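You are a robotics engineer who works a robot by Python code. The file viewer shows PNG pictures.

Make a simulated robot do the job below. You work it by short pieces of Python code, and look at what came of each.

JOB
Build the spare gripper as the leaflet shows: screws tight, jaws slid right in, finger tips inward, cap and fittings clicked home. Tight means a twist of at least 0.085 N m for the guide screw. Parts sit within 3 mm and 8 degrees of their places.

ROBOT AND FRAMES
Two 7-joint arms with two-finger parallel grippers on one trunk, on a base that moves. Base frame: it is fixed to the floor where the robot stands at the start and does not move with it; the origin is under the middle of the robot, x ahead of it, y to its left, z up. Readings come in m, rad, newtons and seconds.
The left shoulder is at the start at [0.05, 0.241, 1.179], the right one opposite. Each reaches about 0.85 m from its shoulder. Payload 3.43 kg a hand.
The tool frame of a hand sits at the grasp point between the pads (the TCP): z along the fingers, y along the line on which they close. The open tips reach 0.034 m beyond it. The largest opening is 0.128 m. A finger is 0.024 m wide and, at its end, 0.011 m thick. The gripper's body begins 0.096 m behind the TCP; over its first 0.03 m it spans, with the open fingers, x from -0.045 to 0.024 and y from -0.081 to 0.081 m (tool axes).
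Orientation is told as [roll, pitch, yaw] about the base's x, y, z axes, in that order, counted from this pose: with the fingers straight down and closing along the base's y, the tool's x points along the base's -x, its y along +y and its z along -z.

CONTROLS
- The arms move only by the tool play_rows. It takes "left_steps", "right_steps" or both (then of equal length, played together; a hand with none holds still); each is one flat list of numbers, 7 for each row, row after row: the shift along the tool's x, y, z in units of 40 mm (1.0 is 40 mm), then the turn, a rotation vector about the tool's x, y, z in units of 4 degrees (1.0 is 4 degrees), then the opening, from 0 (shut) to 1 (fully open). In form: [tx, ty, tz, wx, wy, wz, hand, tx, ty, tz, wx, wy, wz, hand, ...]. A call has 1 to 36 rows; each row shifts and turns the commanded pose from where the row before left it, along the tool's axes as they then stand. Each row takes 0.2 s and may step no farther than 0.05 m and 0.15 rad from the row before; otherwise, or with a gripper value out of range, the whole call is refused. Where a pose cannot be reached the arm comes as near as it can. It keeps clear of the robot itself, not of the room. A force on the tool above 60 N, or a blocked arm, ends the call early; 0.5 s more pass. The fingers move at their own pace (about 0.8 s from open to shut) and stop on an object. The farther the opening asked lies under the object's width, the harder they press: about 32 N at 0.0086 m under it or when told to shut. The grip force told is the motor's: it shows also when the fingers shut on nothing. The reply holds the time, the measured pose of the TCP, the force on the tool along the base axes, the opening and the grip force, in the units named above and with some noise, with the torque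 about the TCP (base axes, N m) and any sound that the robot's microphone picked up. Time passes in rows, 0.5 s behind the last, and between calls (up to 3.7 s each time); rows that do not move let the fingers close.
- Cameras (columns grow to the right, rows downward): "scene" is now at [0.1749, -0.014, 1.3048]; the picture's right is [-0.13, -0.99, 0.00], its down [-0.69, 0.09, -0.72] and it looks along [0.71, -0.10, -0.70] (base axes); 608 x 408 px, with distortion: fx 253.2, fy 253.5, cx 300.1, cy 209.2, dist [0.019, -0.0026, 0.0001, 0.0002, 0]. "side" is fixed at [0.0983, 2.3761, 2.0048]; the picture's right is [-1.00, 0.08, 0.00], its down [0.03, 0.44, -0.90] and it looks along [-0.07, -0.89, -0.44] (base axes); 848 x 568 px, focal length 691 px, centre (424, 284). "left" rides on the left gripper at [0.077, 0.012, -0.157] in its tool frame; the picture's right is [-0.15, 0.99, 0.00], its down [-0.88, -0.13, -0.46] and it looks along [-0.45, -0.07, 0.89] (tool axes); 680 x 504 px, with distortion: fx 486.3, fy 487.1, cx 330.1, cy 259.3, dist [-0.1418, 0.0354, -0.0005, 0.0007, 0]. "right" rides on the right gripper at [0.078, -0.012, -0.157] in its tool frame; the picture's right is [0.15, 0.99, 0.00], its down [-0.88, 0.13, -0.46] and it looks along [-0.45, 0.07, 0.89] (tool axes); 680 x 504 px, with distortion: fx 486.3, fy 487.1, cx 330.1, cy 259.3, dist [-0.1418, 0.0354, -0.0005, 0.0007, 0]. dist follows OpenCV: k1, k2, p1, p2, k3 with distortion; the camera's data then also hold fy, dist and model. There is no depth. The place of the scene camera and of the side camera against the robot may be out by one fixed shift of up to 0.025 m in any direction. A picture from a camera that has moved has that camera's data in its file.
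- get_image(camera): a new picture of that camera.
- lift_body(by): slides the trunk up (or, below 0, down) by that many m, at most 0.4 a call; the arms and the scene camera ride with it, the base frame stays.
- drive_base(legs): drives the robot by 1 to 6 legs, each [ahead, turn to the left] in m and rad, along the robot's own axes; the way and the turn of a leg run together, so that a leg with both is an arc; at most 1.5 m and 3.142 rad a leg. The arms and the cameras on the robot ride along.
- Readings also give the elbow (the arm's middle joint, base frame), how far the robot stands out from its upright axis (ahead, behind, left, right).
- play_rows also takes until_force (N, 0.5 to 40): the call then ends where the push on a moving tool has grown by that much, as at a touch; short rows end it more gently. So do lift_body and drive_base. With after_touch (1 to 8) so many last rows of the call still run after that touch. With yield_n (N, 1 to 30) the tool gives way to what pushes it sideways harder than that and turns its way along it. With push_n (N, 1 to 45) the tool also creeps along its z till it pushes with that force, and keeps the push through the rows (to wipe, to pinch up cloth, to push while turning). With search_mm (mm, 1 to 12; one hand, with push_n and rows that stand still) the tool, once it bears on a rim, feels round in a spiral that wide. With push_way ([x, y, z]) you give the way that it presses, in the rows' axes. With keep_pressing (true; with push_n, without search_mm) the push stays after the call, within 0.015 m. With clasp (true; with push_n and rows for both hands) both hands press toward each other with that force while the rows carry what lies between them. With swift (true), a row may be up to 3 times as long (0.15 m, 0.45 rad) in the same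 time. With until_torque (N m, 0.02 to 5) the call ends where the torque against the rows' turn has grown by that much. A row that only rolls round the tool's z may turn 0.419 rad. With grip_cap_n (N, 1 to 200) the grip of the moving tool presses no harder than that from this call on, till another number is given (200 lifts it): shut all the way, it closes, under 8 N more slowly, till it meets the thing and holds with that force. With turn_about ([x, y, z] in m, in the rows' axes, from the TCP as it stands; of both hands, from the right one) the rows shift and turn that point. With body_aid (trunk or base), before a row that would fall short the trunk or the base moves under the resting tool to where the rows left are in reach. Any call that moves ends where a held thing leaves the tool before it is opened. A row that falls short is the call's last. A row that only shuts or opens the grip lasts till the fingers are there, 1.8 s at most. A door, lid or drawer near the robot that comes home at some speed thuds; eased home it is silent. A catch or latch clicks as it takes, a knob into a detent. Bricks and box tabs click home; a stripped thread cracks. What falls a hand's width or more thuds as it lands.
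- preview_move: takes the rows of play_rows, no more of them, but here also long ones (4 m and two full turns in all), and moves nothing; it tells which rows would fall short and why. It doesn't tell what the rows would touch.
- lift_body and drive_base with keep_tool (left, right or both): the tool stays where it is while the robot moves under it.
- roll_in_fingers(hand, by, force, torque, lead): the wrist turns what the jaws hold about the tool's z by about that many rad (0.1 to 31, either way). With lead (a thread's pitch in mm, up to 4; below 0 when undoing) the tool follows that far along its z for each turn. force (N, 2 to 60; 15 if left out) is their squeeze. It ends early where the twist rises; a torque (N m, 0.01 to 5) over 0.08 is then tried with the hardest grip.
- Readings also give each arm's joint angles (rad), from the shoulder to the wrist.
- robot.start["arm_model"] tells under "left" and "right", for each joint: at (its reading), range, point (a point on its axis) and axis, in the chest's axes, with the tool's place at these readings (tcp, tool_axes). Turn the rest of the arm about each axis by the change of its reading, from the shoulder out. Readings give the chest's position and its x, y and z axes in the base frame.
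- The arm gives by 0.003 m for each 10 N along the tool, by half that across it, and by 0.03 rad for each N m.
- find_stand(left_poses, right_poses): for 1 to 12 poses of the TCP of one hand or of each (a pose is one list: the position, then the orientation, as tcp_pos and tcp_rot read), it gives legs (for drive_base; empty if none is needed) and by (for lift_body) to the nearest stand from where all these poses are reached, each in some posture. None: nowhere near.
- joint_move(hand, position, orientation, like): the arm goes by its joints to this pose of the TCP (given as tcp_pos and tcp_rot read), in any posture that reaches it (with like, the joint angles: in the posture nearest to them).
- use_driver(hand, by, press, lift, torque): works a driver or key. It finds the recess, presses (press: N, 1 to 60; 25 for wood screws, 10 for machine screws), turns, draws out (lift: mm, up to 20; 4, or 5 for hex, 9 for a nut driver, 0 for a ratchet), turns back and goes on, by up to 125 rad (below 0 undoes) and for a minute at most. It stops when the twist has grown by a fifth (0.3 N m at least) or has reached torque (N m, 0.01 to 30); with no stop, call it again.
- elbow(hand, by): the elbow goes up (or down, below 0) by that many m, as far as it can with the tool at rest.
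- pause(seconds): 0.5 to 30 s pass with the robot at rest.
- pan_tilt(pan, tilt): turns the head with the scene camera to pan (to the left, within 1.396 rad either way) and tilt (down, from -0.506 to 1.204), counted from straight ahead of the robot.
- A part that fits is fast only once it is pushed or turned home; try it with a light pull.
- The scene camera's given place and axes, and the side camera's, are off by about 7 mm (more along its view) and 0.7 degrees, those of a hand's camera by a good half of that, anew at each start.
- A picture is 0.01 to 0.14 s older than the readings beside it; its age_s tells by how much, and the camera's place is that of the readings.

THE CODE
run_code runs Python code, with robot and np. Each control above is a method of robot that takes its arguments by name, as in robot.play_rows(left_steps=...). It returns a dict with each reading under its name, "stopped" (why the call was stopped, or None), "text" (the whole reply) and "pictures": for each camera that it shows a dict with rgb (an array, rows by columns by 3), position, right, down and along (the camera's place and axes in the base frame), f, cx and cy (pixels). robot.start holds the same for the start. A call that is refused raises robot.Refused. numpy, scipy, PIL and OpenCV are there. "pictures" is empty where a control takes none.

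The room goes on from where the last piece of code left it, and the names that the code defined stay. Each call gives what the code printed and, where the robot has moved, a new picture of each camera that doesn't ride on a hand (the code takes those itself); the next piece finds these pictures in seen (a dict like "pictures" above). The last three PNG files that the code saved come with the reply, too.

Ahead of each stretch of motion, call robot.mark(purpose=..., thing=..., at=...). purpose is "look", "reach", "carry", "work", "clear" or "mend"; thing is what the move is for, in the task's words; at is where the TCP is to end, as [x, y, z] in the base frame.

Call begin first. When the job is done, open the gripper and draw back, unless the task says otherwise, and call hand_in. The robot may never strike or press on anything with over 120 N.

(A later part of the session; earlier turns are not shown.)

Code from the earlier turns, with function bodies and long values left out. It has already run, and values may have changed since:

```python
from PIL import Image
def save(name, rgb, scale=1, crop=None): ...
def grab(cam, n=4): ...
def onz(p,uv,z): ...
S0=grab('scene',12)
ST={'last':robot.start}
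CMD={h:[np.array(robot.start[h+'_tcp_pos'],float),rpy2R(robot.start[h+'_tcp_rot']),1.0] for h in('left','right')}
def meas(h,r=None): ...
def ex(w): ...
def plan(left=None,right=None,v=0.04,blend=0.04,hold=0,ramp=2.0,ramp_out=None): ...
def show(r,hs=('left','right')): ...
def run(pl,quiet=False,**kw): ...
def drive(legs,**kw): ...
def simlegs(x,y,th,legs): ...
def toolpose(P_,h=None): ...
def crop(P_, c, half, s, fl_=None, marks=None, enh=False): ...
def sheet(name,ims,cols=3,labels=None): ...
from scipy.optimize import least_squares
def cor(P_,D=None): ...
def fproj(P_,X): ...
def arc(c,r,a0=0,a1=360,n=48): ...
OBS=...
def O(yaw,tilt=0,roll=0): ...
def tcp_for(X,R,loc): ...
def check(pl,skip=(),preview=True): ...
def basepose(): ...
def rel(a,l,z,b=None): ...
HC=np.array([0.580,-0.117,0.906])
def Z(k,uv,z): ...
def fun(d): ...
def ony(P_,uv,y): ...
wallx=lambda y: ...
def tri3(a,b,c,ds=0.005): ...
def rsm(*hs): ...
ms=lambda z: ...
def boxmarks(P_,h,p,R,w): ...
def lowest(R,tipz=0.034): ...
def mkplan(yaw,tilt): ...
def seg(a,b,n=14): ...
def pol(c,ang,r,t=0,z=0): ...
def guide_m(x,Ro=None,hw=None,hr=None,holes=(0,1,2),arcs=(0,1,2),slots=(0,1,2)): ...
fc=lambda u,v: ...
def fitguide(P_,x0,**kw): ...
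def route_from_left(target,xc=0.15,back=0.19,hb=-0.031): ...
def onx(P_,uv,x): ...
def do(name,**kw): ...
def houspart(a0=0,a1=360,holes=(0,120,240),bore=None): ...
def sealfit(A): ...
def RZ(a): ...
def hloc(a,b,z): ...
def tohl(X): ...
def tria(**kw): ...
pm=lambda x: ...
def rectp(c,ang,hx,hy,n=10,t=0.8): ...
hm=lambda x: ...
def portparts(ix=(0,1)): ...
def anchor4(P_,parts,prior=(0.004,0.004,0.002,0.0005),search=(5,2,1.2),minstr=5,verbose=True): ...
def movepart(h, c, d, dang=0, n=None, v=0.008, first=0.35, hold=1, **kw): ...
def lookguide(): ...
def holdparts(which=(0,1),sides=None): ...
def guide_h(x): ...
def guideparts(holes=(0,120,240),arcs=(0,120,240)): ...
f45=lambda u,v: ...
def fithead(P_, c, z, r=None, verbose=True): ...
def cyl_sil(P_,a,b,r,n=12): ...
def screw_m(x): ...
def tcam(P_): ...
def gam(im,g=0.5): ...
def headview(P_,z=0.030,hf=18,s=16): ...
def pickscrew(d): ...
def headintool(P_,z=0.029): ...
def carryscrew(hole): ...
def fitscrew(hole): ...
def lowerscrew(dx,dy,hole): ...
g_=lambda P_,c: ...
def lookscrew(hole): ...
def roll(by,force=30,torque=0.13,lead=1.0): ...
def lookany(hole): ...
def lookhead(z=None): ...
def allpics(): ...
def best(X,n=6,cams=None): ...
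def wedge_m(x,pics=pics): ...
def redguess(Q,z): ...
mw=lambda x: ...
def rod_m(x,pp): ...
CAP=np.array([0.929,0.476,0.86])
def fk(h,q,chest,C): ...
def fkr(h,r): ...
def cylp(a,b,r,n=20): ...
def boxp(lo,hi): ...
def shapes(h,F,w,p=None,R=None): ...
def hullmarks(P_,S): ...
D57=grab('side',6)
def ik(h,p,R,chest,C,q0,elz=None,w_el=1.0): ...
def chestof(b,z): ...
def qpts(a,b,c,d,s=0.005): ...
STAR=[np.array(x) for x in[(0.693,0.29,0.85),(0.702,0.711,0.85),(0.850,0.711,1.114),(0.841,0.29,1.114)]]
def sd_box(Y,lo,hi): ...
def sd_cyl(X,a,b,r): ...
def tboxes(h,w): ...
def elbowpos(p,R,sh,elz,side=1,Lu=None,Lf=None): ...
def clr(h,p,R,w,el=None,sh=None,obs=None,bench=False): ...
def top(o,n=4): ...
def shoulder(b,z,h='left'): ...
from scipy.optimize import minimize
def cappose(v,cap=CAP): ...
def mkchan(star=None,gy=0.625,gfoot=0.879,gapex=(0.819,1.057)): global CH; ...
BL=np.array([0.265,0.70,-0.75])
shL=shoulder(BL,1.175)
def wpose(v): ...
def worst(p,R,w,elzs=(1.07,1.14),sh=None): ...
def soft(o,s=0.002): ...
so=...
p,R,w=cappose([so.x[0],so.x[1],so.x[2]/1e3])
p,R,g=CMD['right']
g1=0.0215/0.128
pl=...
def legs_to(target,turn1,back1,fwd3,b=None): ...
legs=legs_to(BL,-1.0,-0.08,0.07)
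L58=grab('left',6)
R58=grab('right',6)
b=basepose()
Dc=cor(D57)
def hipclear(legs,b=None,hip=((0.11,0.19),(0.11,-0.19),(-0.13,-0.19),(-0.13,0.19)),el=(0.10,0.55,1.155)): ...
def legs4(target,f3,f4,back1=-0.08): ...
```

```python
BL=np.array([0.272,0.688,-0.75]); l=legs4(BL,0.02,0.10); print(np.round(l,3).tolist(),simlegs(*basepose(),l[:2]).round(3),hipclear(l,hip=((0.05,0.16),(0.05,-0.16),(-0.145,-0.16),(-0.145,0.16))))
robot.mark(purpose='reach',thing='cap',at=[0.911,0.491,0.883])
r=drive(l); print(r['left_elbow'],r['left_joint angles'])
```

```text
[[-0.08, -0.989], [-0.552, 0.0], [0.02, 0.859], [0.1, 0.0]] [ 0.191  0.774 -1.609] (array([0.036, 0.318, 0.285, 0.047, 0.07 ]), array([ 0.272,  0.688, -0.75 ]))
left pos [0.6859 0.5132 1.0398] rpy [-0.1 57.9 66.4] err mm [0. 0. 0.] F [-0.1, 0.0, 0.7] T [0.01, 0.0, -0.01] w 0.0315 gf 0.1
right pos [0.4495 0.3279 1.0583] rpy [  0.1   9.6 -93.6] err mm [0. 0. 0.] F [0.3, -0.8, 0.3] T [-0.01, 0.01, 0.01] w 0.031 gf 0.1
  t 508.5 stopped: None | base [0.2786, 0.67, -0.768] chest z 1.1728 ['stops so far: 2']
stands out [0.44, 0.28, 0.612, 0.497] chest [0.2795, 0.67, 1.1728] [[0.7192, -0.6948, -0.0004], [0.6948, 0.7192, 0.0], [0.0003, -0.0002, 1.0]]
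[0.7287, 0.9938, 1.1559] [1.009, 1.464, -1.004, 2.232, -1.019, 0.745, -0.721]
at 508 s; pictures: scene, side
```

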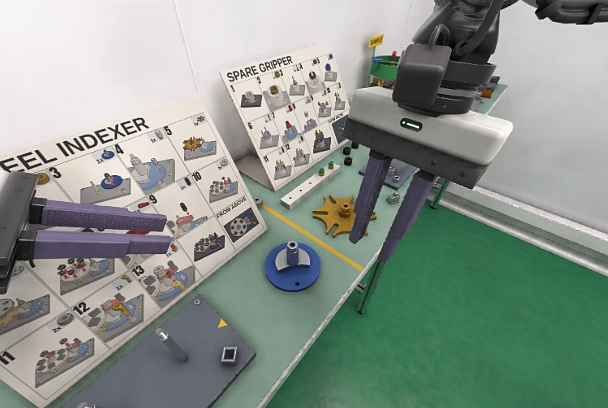

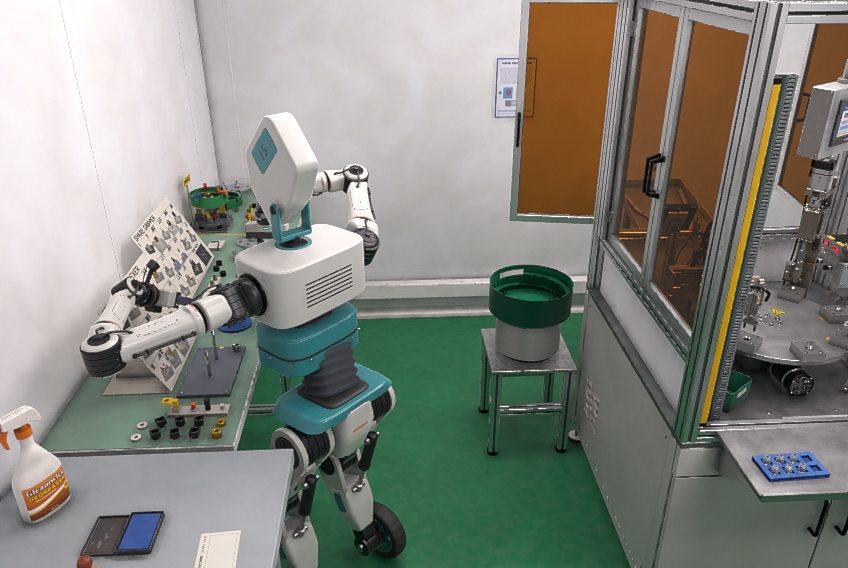

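```python
rsm('left','right'); b=basepose(); shL=shoulder(b,ST['last']['chest position'][2]); print(shL)
def armcheck(ps,h='left',elz=None,obs=None,pr=True,q=None):
    r=ST['last']; q=np.array(r[h+'_joint angles']) if q is None else q; ch=np.array(r['chest position']); C=np.array(r['chest axes']); out=[]
    elz=r[h+'_elbow'][2] if elz is None else elz
    for i,(p,R,g) in enumerate(ps):
        q,F,e=ik(h,p,R,ch,C,q,elz); o=clr(h,p,R,g*0.128,F['pts'][3],F['pts'][1],obs=obs); out.append((i,round(e*1e3,1),F['pts'][3].round(3).tolist(),top(o,3),q.round(2).tolist()))
    if pr:
        for o in out: print(*o)
    return out
g0=0.03/0.128
pl=plan(left=[(np.array([0.725,0.745,1.06]),O(72,70),g0),(np.array([0.85,0.79,1.045]),O(86,80),g0),(np.array([0.897,0.735,1.035]),O(89,82),g0)],v=0.035,blend=0.04)
FULL={k:OBS[k] for k in('star','gussetL','bottle','rackL','pins')}
_=armcheck(pl['left'],obs=FULL); check(pl)
```

```text
[0.483  0.8087 1.1728]
0 0.0 [0.725, 1.003, 1.156] [('body/star', 37.5), ('body/gussetL', 44.0), ('motor/star', 57.0)] [0.85, 1.49, -0.86, 2.24, -0.99, 0.74, -0.76]
1 0.0 [0.704, 1.027, 1.162] [('body/star', 34.3), ('body/gussetL', 37.4), ('wrist/star', 51.5)] [2.26, 1.63, -2.28, 2.26, -0.88, 0.75, -0.88]
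2 0.0 [0.672, 1.055, 1.155] [('body/star', 30.2), ('body/gussetL', 40.6), ('motor/star', 50.1)] [1.87, 1.76, -1.89, 2.27, -0.79, 0.81, -1.01]
3 0.0 [0.64, 1.076, 1.156] [('body/star', 26.7), ('motor/star', 47.8), ('fin-/star', 56.7)] [1.75, 1.88, -1.78, 2.26, -0.69, 0.88, -1.14]
4 0.0 [0.609, 1.092, 1.156] [('body/star', 25.1), ('motor/star', 52.8), ('fin-/star', 53.6)] [1.7, 1.99, -1.74, 2.24, -0.6, 0.97, -1.26]
5 0.0 [0.58, 1.103, 1.156] [('body/star', 46.0), ('fin-/star', 52.1), ('tip-/star', 59.6)] [1.67, 2.09, -1.72, 2.2, -0.53, 1.07, -1.36]
6 0.0 [0.557, 1.11, 1.156] [('fin-/star', 50.8), ('tip-/star', 56.5), ('body/star', 73.8)] [1.66, 2.17, -1.72, 2.14, -0.48, 1.17, -1.44]
7 0.0 [0.545, 1.113, 1.156] [('fin-/star', 44.3), ('tip-/star', 46.4), ('tip+/star', 81.9)] [1.65, 2.2, -1.73, 2.06, -0.43, 1.24, -1.51]
8 0.0 [0.548, 1.112, 1.156] [('tip-/star', 26.5), ('fin-/star', 41.2), ('tip+/star', 62.7)] [1.65, 2.19, -1.76, 1.96, -0.38, 1.26, -1.58]
9 0.0 [0.559, 1.109, 1.156] [('tip-/star', 19.2), ('tip+/star', 42.8), ('fin-/star', 44.8)] [1.65, 2.16, -1.8, 1.85, -0.31, 1.26, -1.64]
10 0.0 [0.572, 1.106, 1.156] [('tip-/star', 34.3), ('tip+/star', 37.7), ('fore/bottle', 46.3)] [1.65, 2.11, -1.84, 1.73, -0.24, 1.26, -1.71]
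11 0.0 [0.59, 1.1, 1.156] [('tip+/star', 35.4), ('fore/bottle', 39.5), ('wrist/bottle', 46.7)] [1.66, 2.05, -1.88, 1.65, -0.17, 1.24, -1.76]
12 0.0 [0.612, 1.091, 1.156] [('tip+/star', 31.0), ('body/wall', 35.0), ('fore/bottle', 47.7)] [1.67, 1.98, -1.93, 1.61, -0.11, 1.18, -1.79]
13 0.0 [0.63, 1.082, 1.156] [('body/wall', 20.8), ('wrist/wall', 41.7), ('tip+/star', 42.4)] [1.68, 1.91, -1.96, 1.58, -0.06, 1.12, -1.82]
14 0.0 [0.636, 1.079, 1.156] [('body/wall', 15.8), ('wrist/wall', 37.2), ('flange/wall', 42.2)] [1.69, 1.89, -1.98, 1.57, -0.05, 1.11, -1.83]
left 15 rows; min clearance [(11.5, 'star', 0, 3), (11.9, 'wall', 0, 14), (14.1, 'star', 0, 2)]
every row is in reach
at 508 s; pictures: scene, side
```

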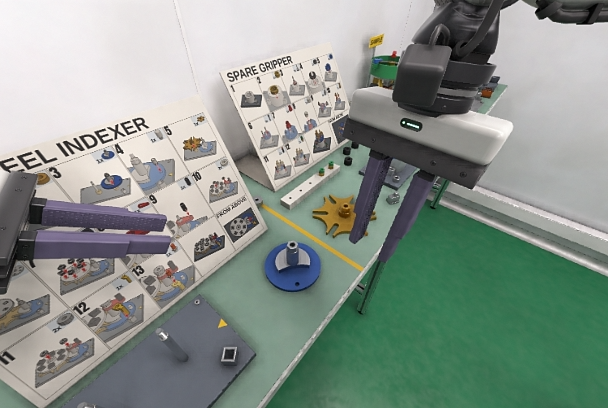

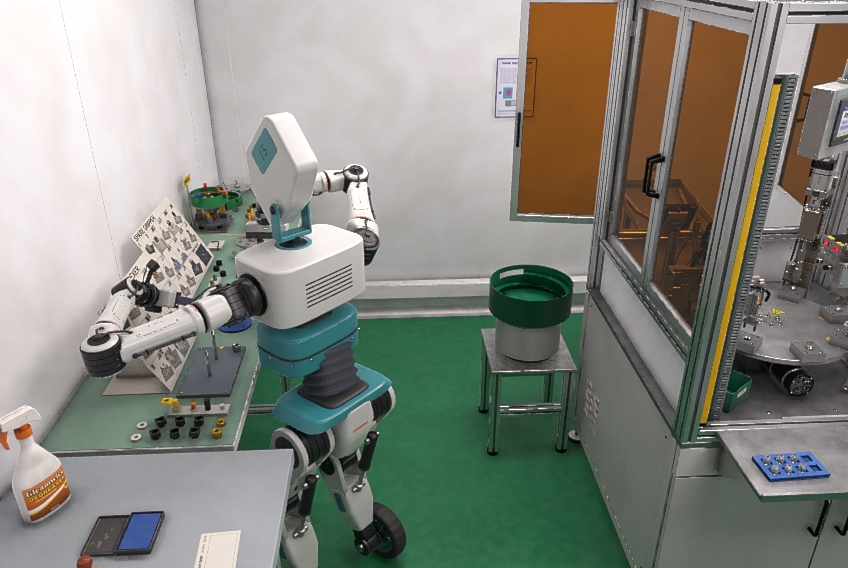

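```python
robot.mark(purpose='look',thing='cap',at=CMD['left'][0].round(3).tolist())
r=do('pan_tilt',pan=1.0,tilt=0.58)
robot.mark(purpose='reach',thing='cap',at=[0.911,0.491,0.883])
rsm('left')
pl=plan(left=[(np.array([0.705,0.755,1.06]),O(72,70),g0),(np.array([0.835,0.80,1.045]),O(86,80),g0),(np.array([0.893,0.735,1.035]),O(89,82),g0)],v=0.035,blend=0.04)
o=armcheck(pl['left'],obs=FULL,pr=False); print(sorted([x[3][0][::-1] for x in o])[:4])
if check(pl):
    r=run(pl); print(r['left_elbow'],r['left_joint angles'])
    L60=grab('left',12); S60=grab('scene',10); D60=grab('side',8)
    save('a.png',L60['rgb'],2.4)
```

```text
[(19.8, 'body/wall'), (25.0, 'body/wall'), (27.9, 'tip+/star'), (34.3, 'body/star')]
left 16 rows; min clearance [(15.9, 'wall', 0, 15), (19.2, 'star', 0, 2), (19.2, 'star', 0, 3)]
every row is in reach
left pos [0.8938 0.7352 1.0363] rpy [-1.5 81.8 87.5] err mm [0.8 0.2 1.3] F [-0.8, -1.8, -0.6] T [0.02, 0.02, 0.01] w 0.0302 gf 0.0
  t 513.9 stopped: None | base [0.2789, 0.6696, -0.768] chest z 1.1793 ["left joints allow a turn about the tool's z of: [1.745, -5.411]", 'stops so far: 2']
[0.646, 1.0717, 1.1936] [1.328, 1.862, -1.763, 1.578, 0.124, 1.112, -1.979]
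at 514 s; pictures: scene, side, a.png
```

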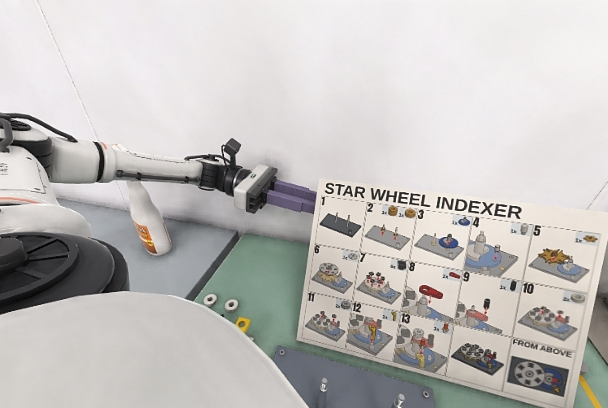

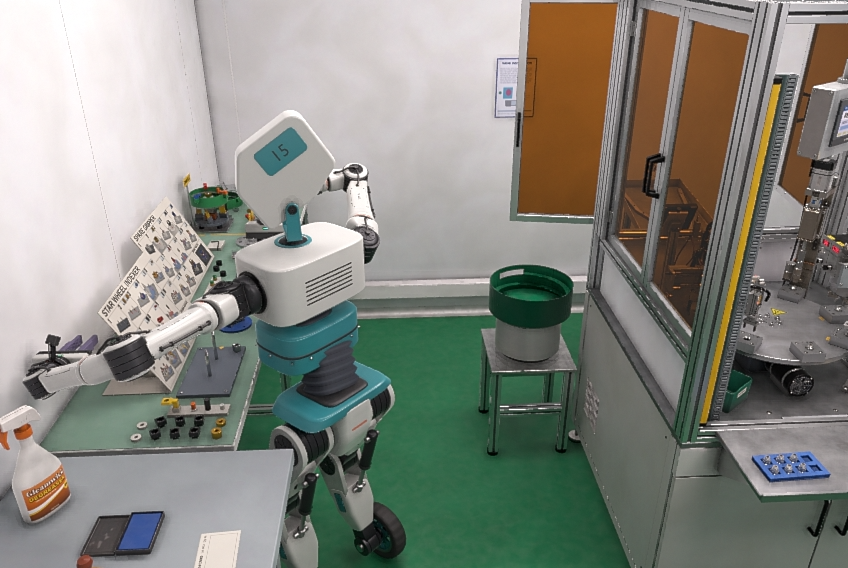

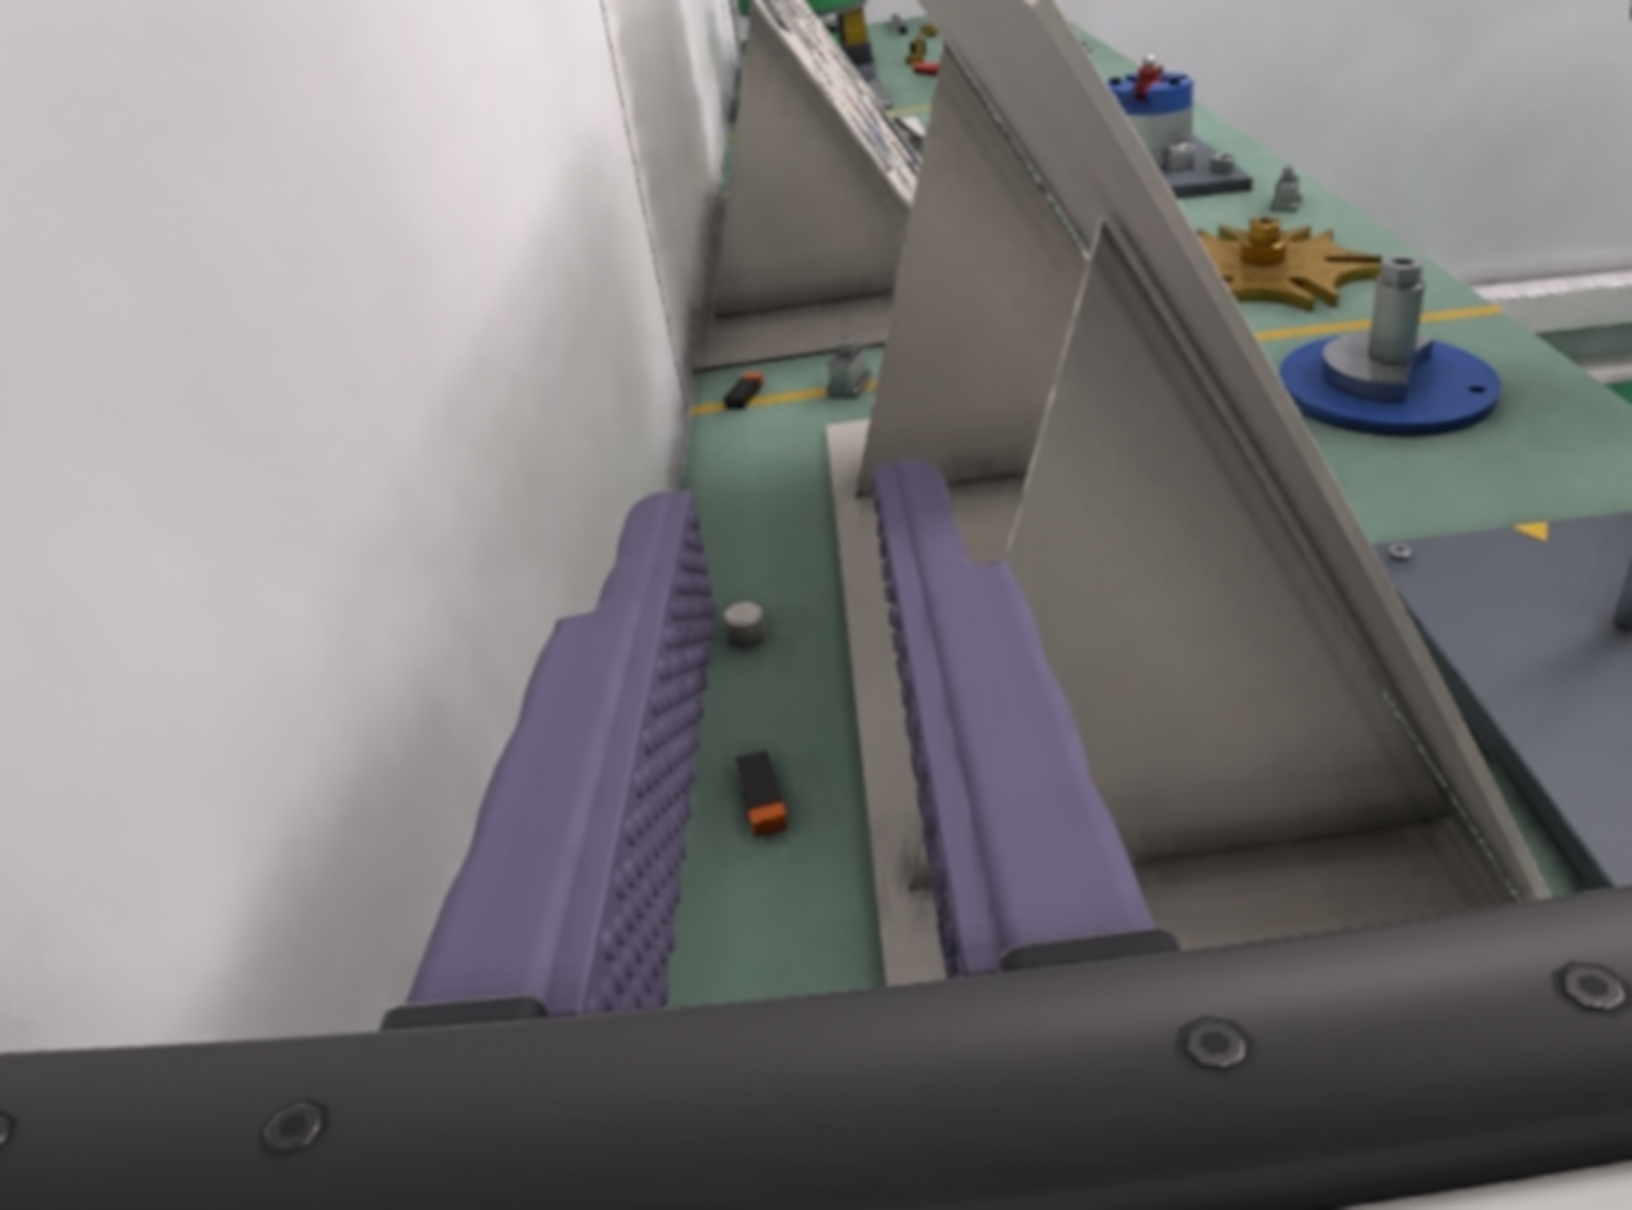

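```python
Q=cor(L60); u=lambda x,y:(x/2.4,y/2.4)
def chanmarks(Q):
    mk=[fproj(Q,seg(STAR[i],STAR[(i+1)%4],40)) for i in range(4)]+[fproj(Q,CH['gL'][:110]),fproj(Q,CH['gR'])]
    mk+=[fproj(Q,seg((wallx(0.15),0.15,0.85),(wallx(0.7),0.7,0.85),40)),fproj(Q,arc((CAP[0],CAP[1],0.85),0.009)),fproj(Q,arc((CAP[0],CAP[1],0.866),0.009))]
    return [m[(m>-3000).all(1)] for m in mk]
for nm,uv,z in [('gL foot',(912,886),0.852),('gL foot line',(1140,862),0.852),('gL foot line',(1445,818),0.852),('gR foot',(857,495),0.852),('sheet corner',(827,424),0.852),('sheet edge',(884,985),0.852),('bench back',(692,400),0.85),('bench back',(688,490),0.85),('cap top',(744,616),0.866),('cap foot near',(746,647),0.85),('sens1 far',(752,754),0.858),('sens1 near top',(768,815),0.858)]:
    print(nm,onz(Q,u(*uv),z).round(4))
Image.fromarray(crop(L60,(430,215),(200,215),3.6,fl_=False,marks=chanmarks(Q),enh=True)[0]).save('a.png')
Image.fromarray(gam(crop(L60,fproj(Q,CAP)[0],(40,40),12,fl_=False)[0],0.8)).save('b.png')
Sc=cor(S60); Image.fromarray(crop(S60,(360,280),(240,130),3.4,marks=chanmarks(Sc)+hullmarks(Sc,shapes('left',fkr('left',r),0.03,*meas('left'))))[0]).save('c.png')
```

```text
gL foot [0.877  0.6247 0.852 ]
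gL foot line [0.8047 0.6279 0.852 ]
gL foot line [0.7048 0.6293 0.852 ]
gR foot [0.8733 0.3706 0.852 ]
sheet corner [0.8829 0.2865 0.852 ]
sheet edge [0.8897 0.6615 0.852 ]
bench back [0.9615 0.2219 0.85  ]
bench back [0.9598 0.3359 0.85  ]
cap top [0.928  0.4819 0.866 ]
cap foot near [0.9298 0.4814 0.85  ]
sens1 far [0.9268 0.5582 0.858 ]
sens1 near top [0.9216 0.5904 0.858 ]
at 514 s; pictures: a.png, b.png, c.png
```

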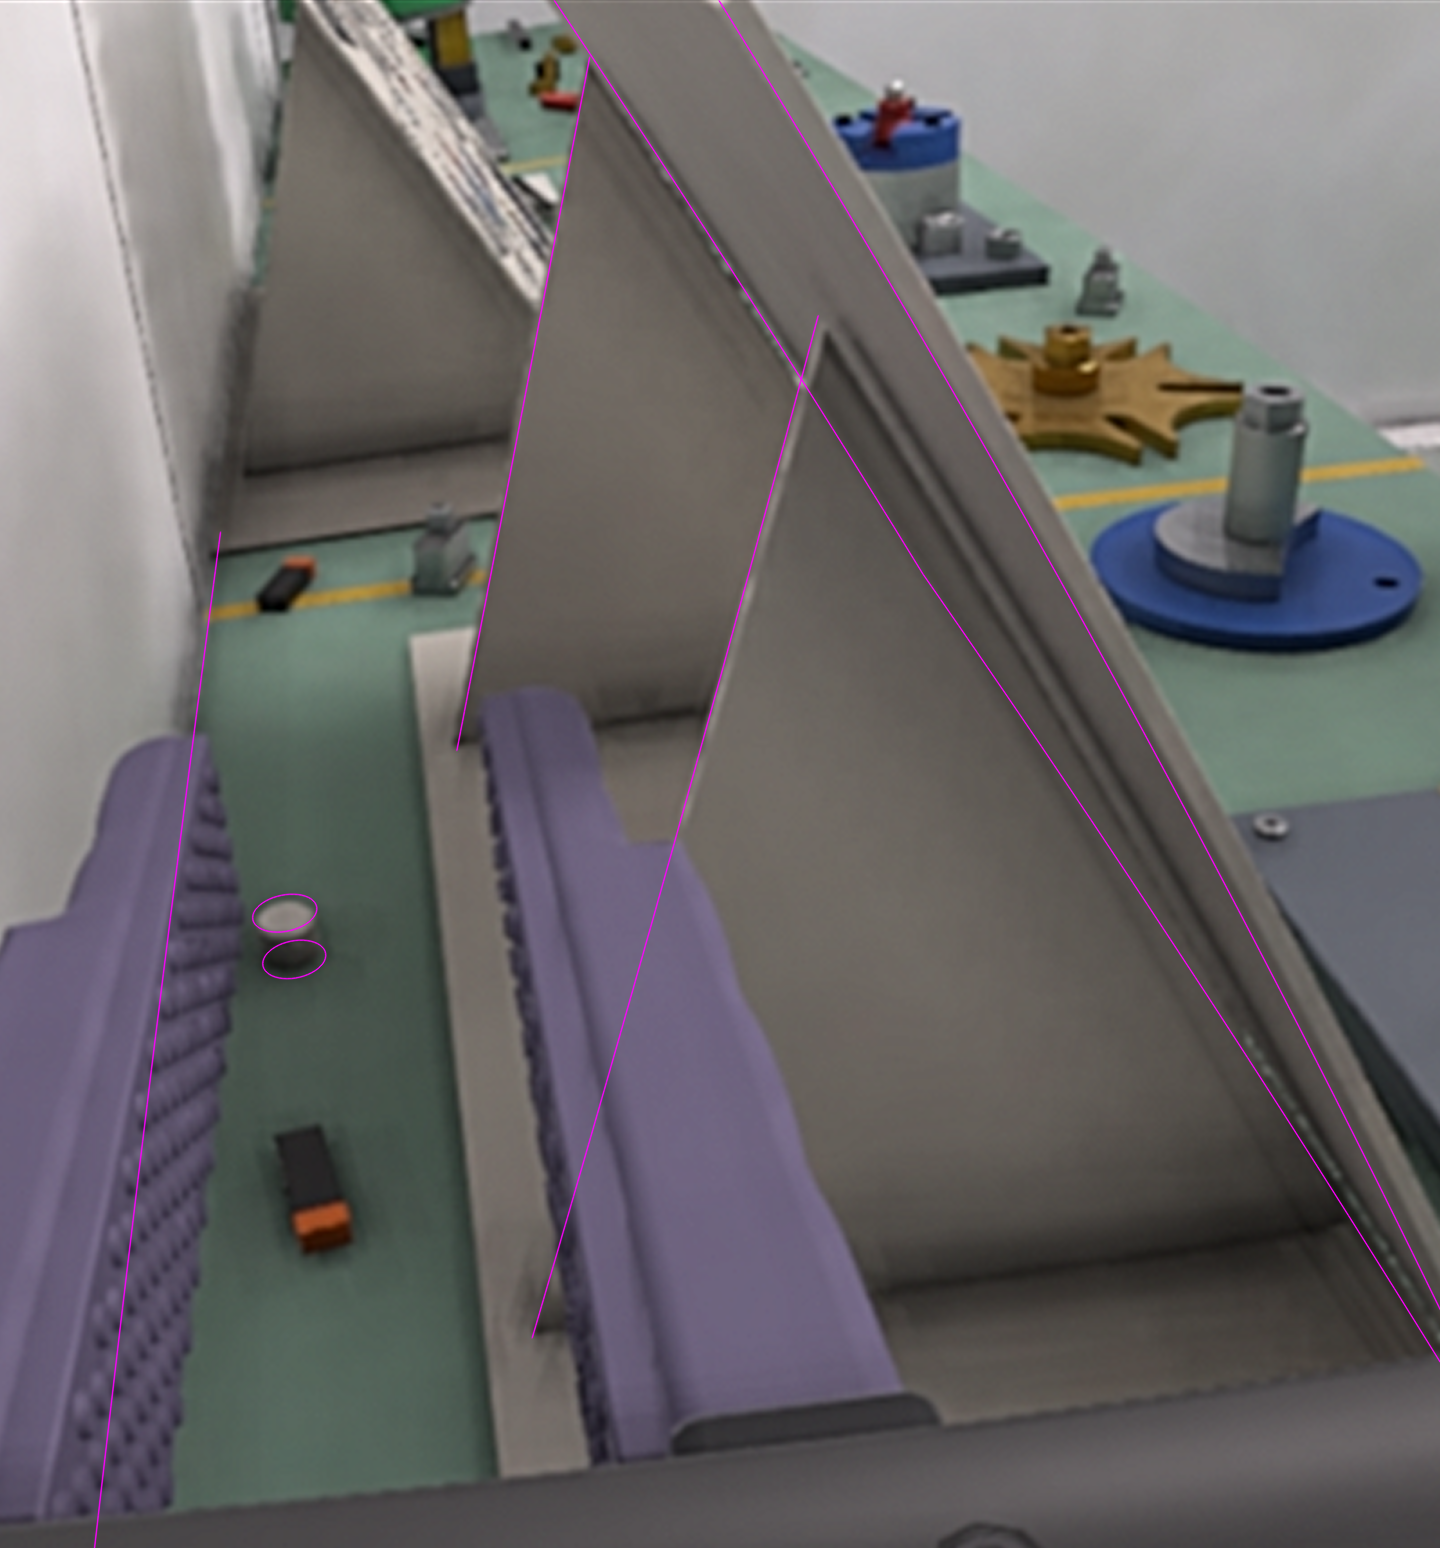

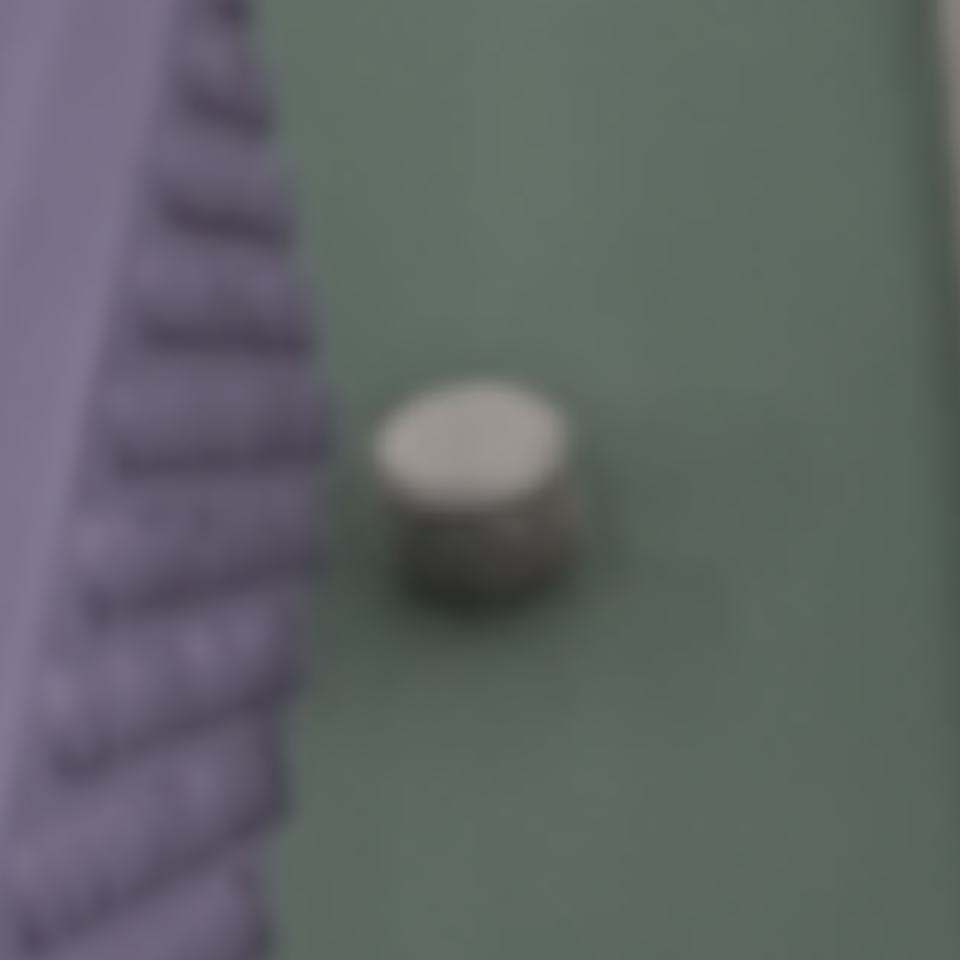

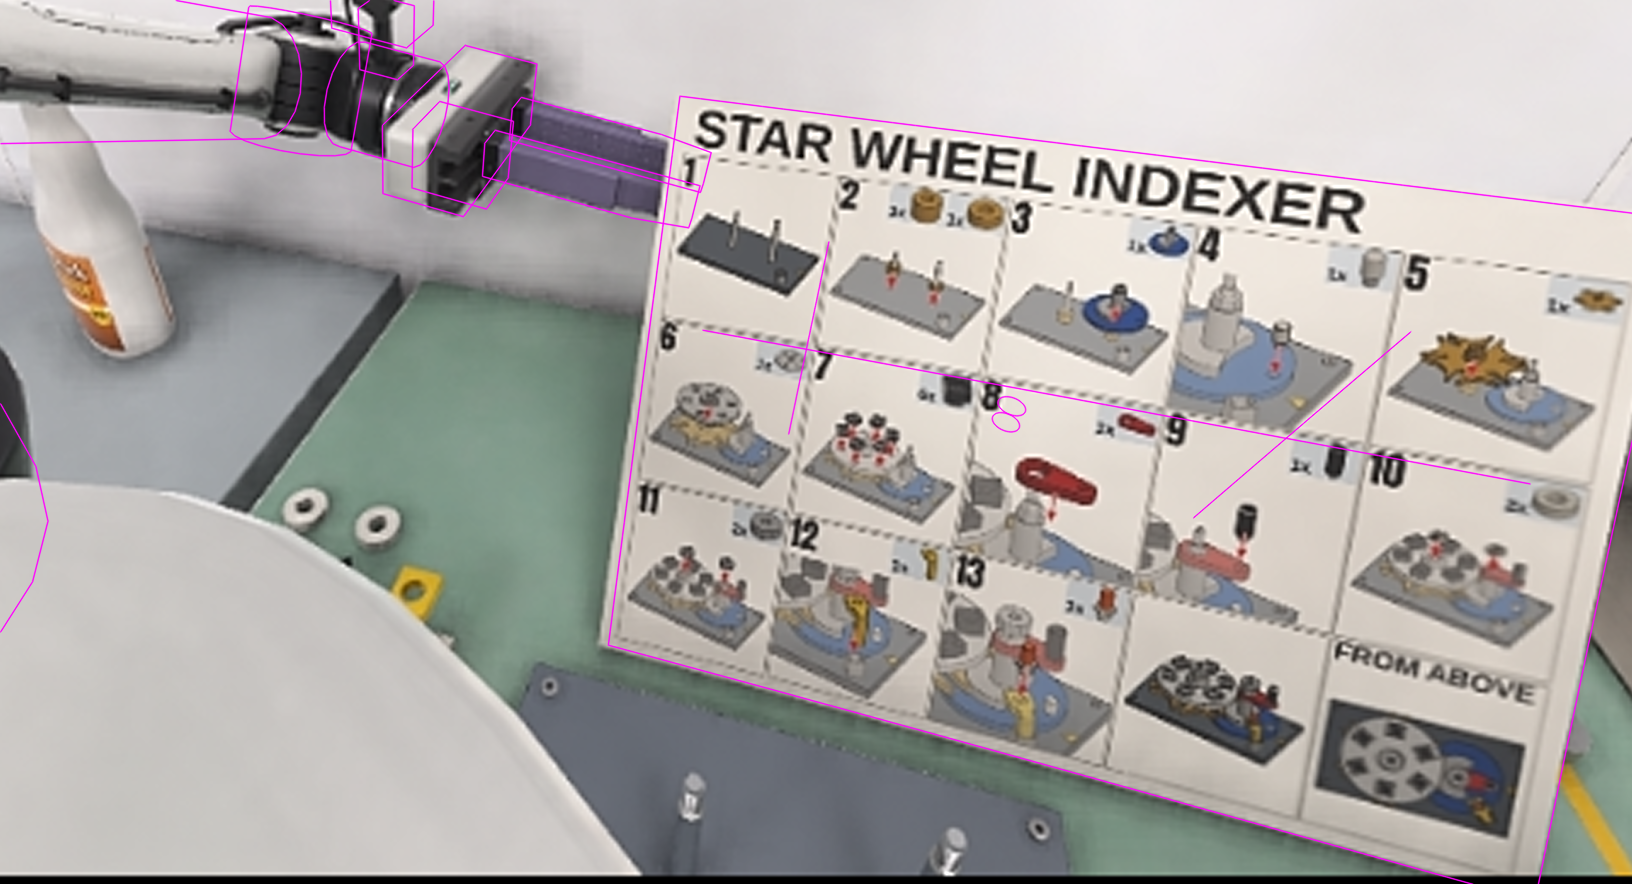

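```python
CAP=np.array([0.929,0.474,0.856]); mkchan(gy=0.6245,gfoot=0.878,gapex=(0.818,1.056))
robot.mark(purpose='reach',thing='cap',at=[0.911,0.491,0.883])
keepc=[CMD['left'][0].copy(),CMD['left'][1].copy()]
r=do('elbow',hand='left',by=-0.11); show(r,['left']); print(r['left_elbow'],r['left_joint angles'])
p1,R1=wpose([0.900,0.80,1.049,88.7,90])
pl=plan(left=[(p1,R1,g0)],v=0.03)
_=armcheck(pl['left']); check(pl)
```

```text
left pos [0.8939 0.7352 1.0365] rpy [-1.4 81.8 87.5] err mm [0.9 0.2 1.5] F [0.2, 0.2, -0.2] T [-0.04, -0.01, 0.05] w 0.0302 gf 0.0
  t 515.7 stopped: None | base [0.2789, 0.6696, -0.768] chest z 1.1793 ['stops so far: 2']
[0.6152, 1.0707, 1.0782] [2.328, 2.063, -2.274, 1.578, -0.48, 1.187, -1.522]
0 0.0 [0.617, 1.07, 1.078] [('body/wall', 19.6), ('fin+/star', 43.0), ('flange/wall', 45.9)] [2.33, 2.06, -2.3, 1.59, -0.47, 1.16, -1.53]
1 0.0 [0.624, 1.066, 1.078] [('body/wall', 18.9), ('fin+/star', 40.4), ('flange/wall', 45.1)] [2.37, 2.04, -2.36, 1.62, -0.45, 1.1, -1.54]
2 0.0 [0.636, 1.059, 1.078] [('body/wall', 17.9), ('fin+/star', 38.7), ('tip+/gL', 42.9)] [2.44, 2.01, -2.45, 1.65, -0.42, 1.02, -1.55]
3 0.0 [0.652, 1.054, 1.092] [('body/wall', 16.9), ('body/star', 34.7), ('fin+/star', 37.8)] [2.45, 1.93, -2.55, 1.67, -0.31, 0.92, -1.63]
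4 0.1 [0.679, 1.045, 1.137] [('body/star', 10.1), ('body/wall', 15.9), ('fin+/gL', 34.8)] [2.27, 1.76, -2.55, 1.69, 0.02, 0.83, -1.89]
5 0.1 [0.703, 1.028, 1.162] [('body/star', 8.5), ('body/wall', 14.9), ('wrist/wall', 30.4)] [2.17, 1.63, -2.55, 1.69, 0.28, 0.79, -2.08]
6 0.0 [0.688, 1.019, 1.079] [('body/star', 9.3), ('body/wall', 14.2), ('cam/star', 21.6)] [-0.2, 1.24, 0.09, 1.69, -0.26, 0.75, -1.67]
7 0.0 [0.692, 1.015, 1.078] [('body/star', 9.6), ('body/wall', 13.9), ('cam/star', 19.4)] [-0.15, 1.24, 0.04, 1.69, -0.25, 0.73, -1.68]
left 8 rows; min clearance [(1.2, 'star', 0, 5), (1.9, 'star', 0, 6), (2.2, 'star', 0, 7)]
every row is in reach
at 516 s; pictures: scene, side
```

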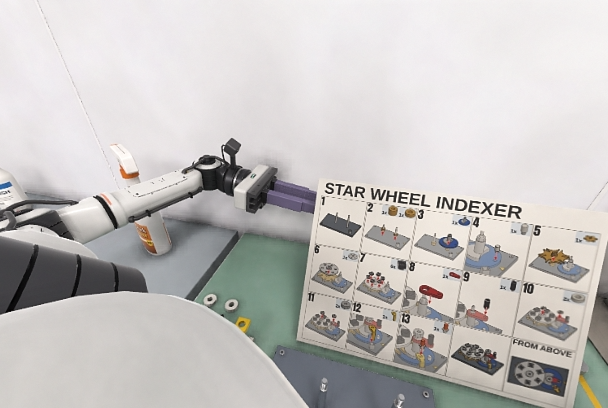

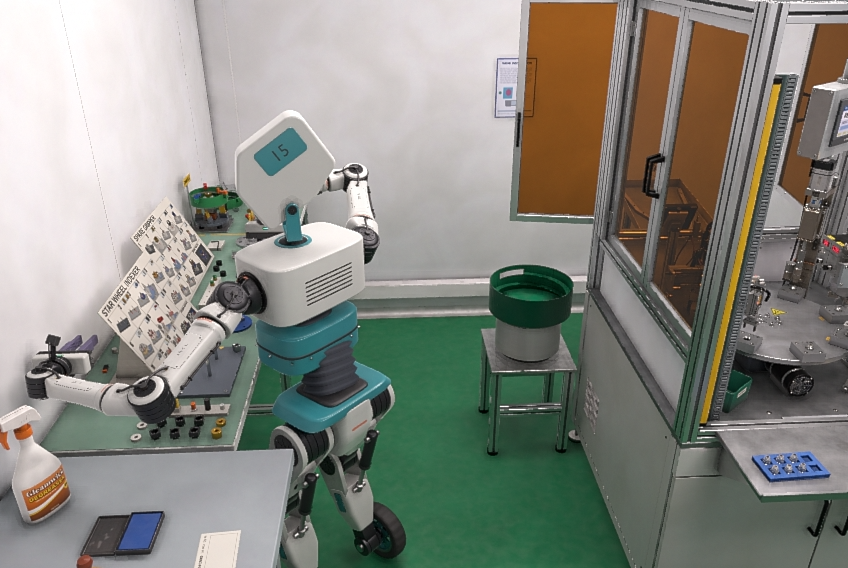

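```python
CMD['left'][0],CMD['left'][1]=keepc
p1,R1=wpose([0.894,0.784,1.018,88.7,90])
pl=plan(left=[(p1,R1,g0)],v=0.02)
o=armcheck(pl['left'],pr=False); print(sorted([x[3][0][::-1] for x in o])[:4])
if check(pl):
    r=run(pl,until_force=4); print(r['left_elbow'],r['left_joint angles'])
    L61=grab('left',12); S61=grab('scene',10); Q=cor(L61); print(toolpose(L61)[0],CMD['left'][0])
    Image.fromarray(crop(L61,(340,215),(340,215),2.4,fl_=False,marks=chanmarks(Q),enh=True)[0]).save('a.png')
```

```text
[(13.3, 'cam/star'), (13.3, 'cam/star'), (14.3, 'cam/star'), (15.0, 'body/star')]
left 12 rows; min clearance [(7.3, 'star', 0, 7), (8.3, 'star', 2, 10), (8.3, 'star', 2, 11)]
every row is in reach
left pos [0.8883 0.5485 1.0172] rpy [-57.4  90.   31.2] err mm [-0.3  0.4 -0.8] F [0.1, -0.3, 0.2] T [0.08, -0.04, -0.03] w 0.0302 gf 0.0
  t 523.8 stopped: None | base [0.2789, 0.6696, -0.768] chest z 1.1789 ["left joints allow a turn about the tool's z of: [0.524, -5.411]", 'stops so far: 2']
[0.7365, 0.9834, 1.1805] [1.862, 1.422, -2.424, 1.658, 0.648, 0.808, -2.409]
[0.8884 0.5477 1.0191] [0.8886 0.5481 1.018 ]
at 524 s; pictures: scene, side, a.png
```

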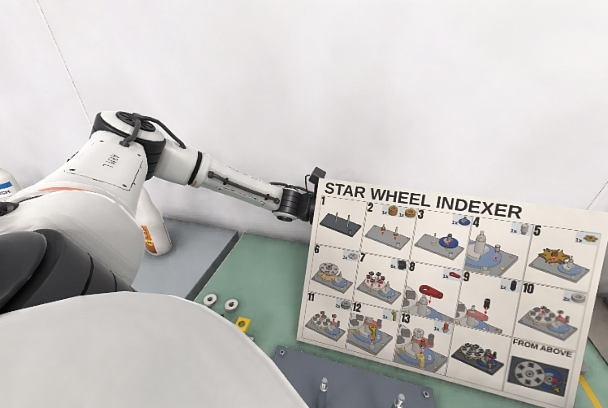

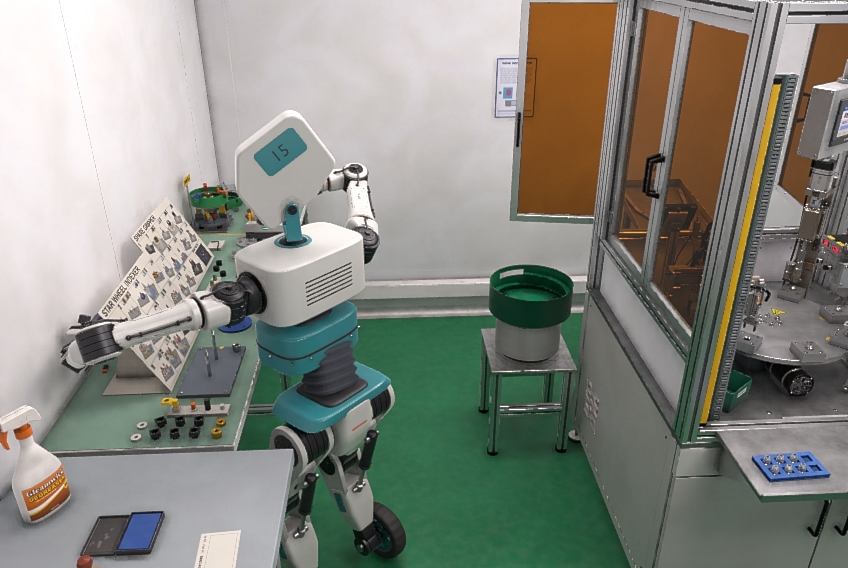

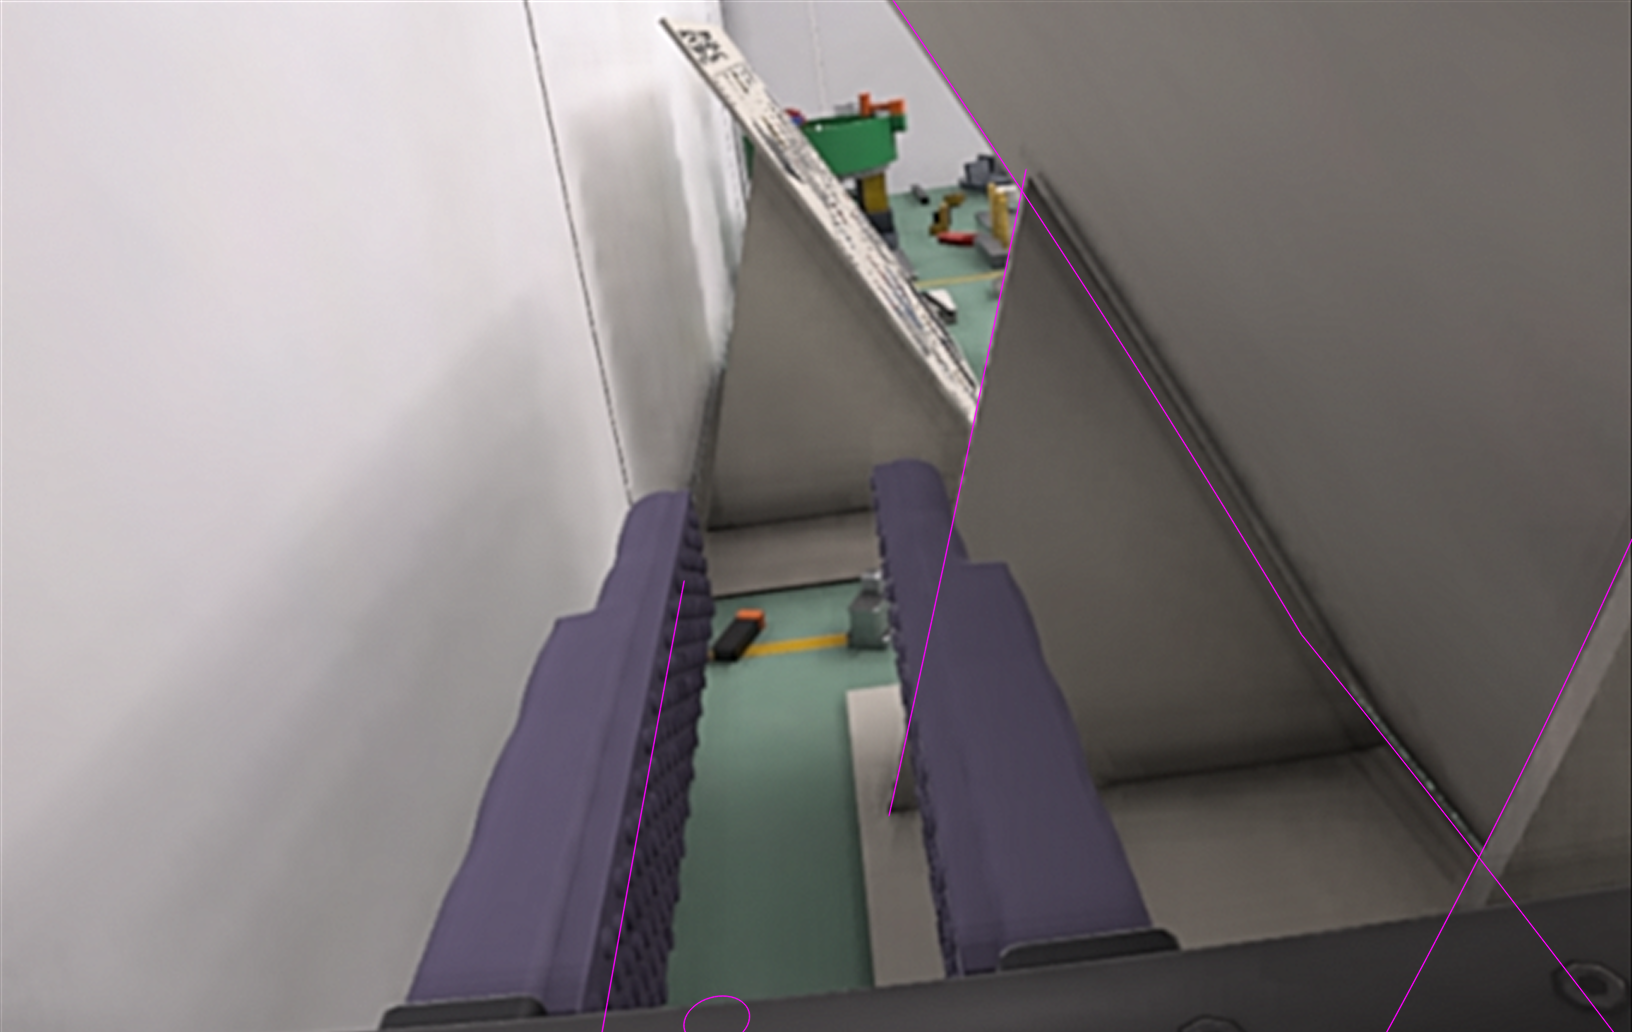

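```python
r=do('elbow',hand='left',by=-0.11); show(r,['left']); print(r['left_elbow'],r['left_joint angles'])
shL=shoulder(basepose(),r['chest position'][2])
def cappose(v,cap=None,zc=0.8522):
    cap=CAP if cap is None else cap
    yaw,tilt,off=v; R=O(yaw,tilt); corner=np.array([cap[0],cap[1],zc])
    s=R[:,2].copy(); s[2]=0; s/=np.linalg.norm(s); cl=R[:,1]*np.sign(R[0,1])
    return tcp_for(corner+s*0.001-cl*off,R,(-0.012,0,0.034)),R,2*(abs(off)+0.0085+0.005)
for elzs in[(1.06,1.09),(1.10,1.13),(1.16,)]:
    so=minimize(lambda v:soft(worst(*cappose([v[0],v[1],v[2]/1e3]),elzs=elzs)),[98,54,16],method='Nelder-Mead',options=dict(xatol=0.2,fatol=1e-4,initial_simplex=[[98,54,16],[101,54,16],[98,57,16],[98,54,20]]))
    p,R,w=cappose([so.x[0],so.x[1],so.x[2]/1e3]); print(elzs,so.x.round(1),p,round(w,4),p-R[:,2]*0.236,top(worst(p,R,w,elzs),6))
```

```text
left pos [0.8892 0.5478 1.0184] rpy [-37.   90.   51.5] err mm [ 0.6 -0.3  0.4] F [-0.4, -0.1, 0.0] T [0.03, -0.02, 0.01] w 0.0302 gf 0.0
  t 527.0 stopped: None | base [0.2789, 0.6696, -0.768] chest z 1.1792 ['stops so far: 2']
[0.7035, 1.009, 1.0877] [0.003, 1.281, -0.243, 1.66, -0.07, 0.696, -1.888]
(1.06, 1.09) [98.1 53.5 17.4] [0.9091 0.4905 0.8821] 0.0617 [0.8823 0.6783 1.0225] [('body/gL', 7.9), ('fin-/wall', 7.9), ('fore/star', 8.5), ('body/wall', 9.0), ('tip-/wall', 10.0), ('motor/gL', 14.0)]
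(1.1, 1.13) [98.1 54.  16.5] [0.9099 0.4909 0.8819] 0.0601 [0.8829 0.6799 1.0207] [('body/gL', 7.1), ('fore/star', 7.8), ('fin-/wall', 8.0), ('body/wall', 8.3), ('tip-/wall', 10.1), ('motor/gL', 14.2)]
(1.16,) [97.8 54.5 16.4] [0.9101 0.4913 0.8817] 0.0598 [0.8838 0.6817 1.0187] [('body/gL', 5.8), ('fore/star', 6.8), ('body/wall', 7.9), ('fin-/wall', 8.0), ('tip-/wall', 10.1), ('motor/gL', 14.5)]
at 527 s; pictures: scene, side
```

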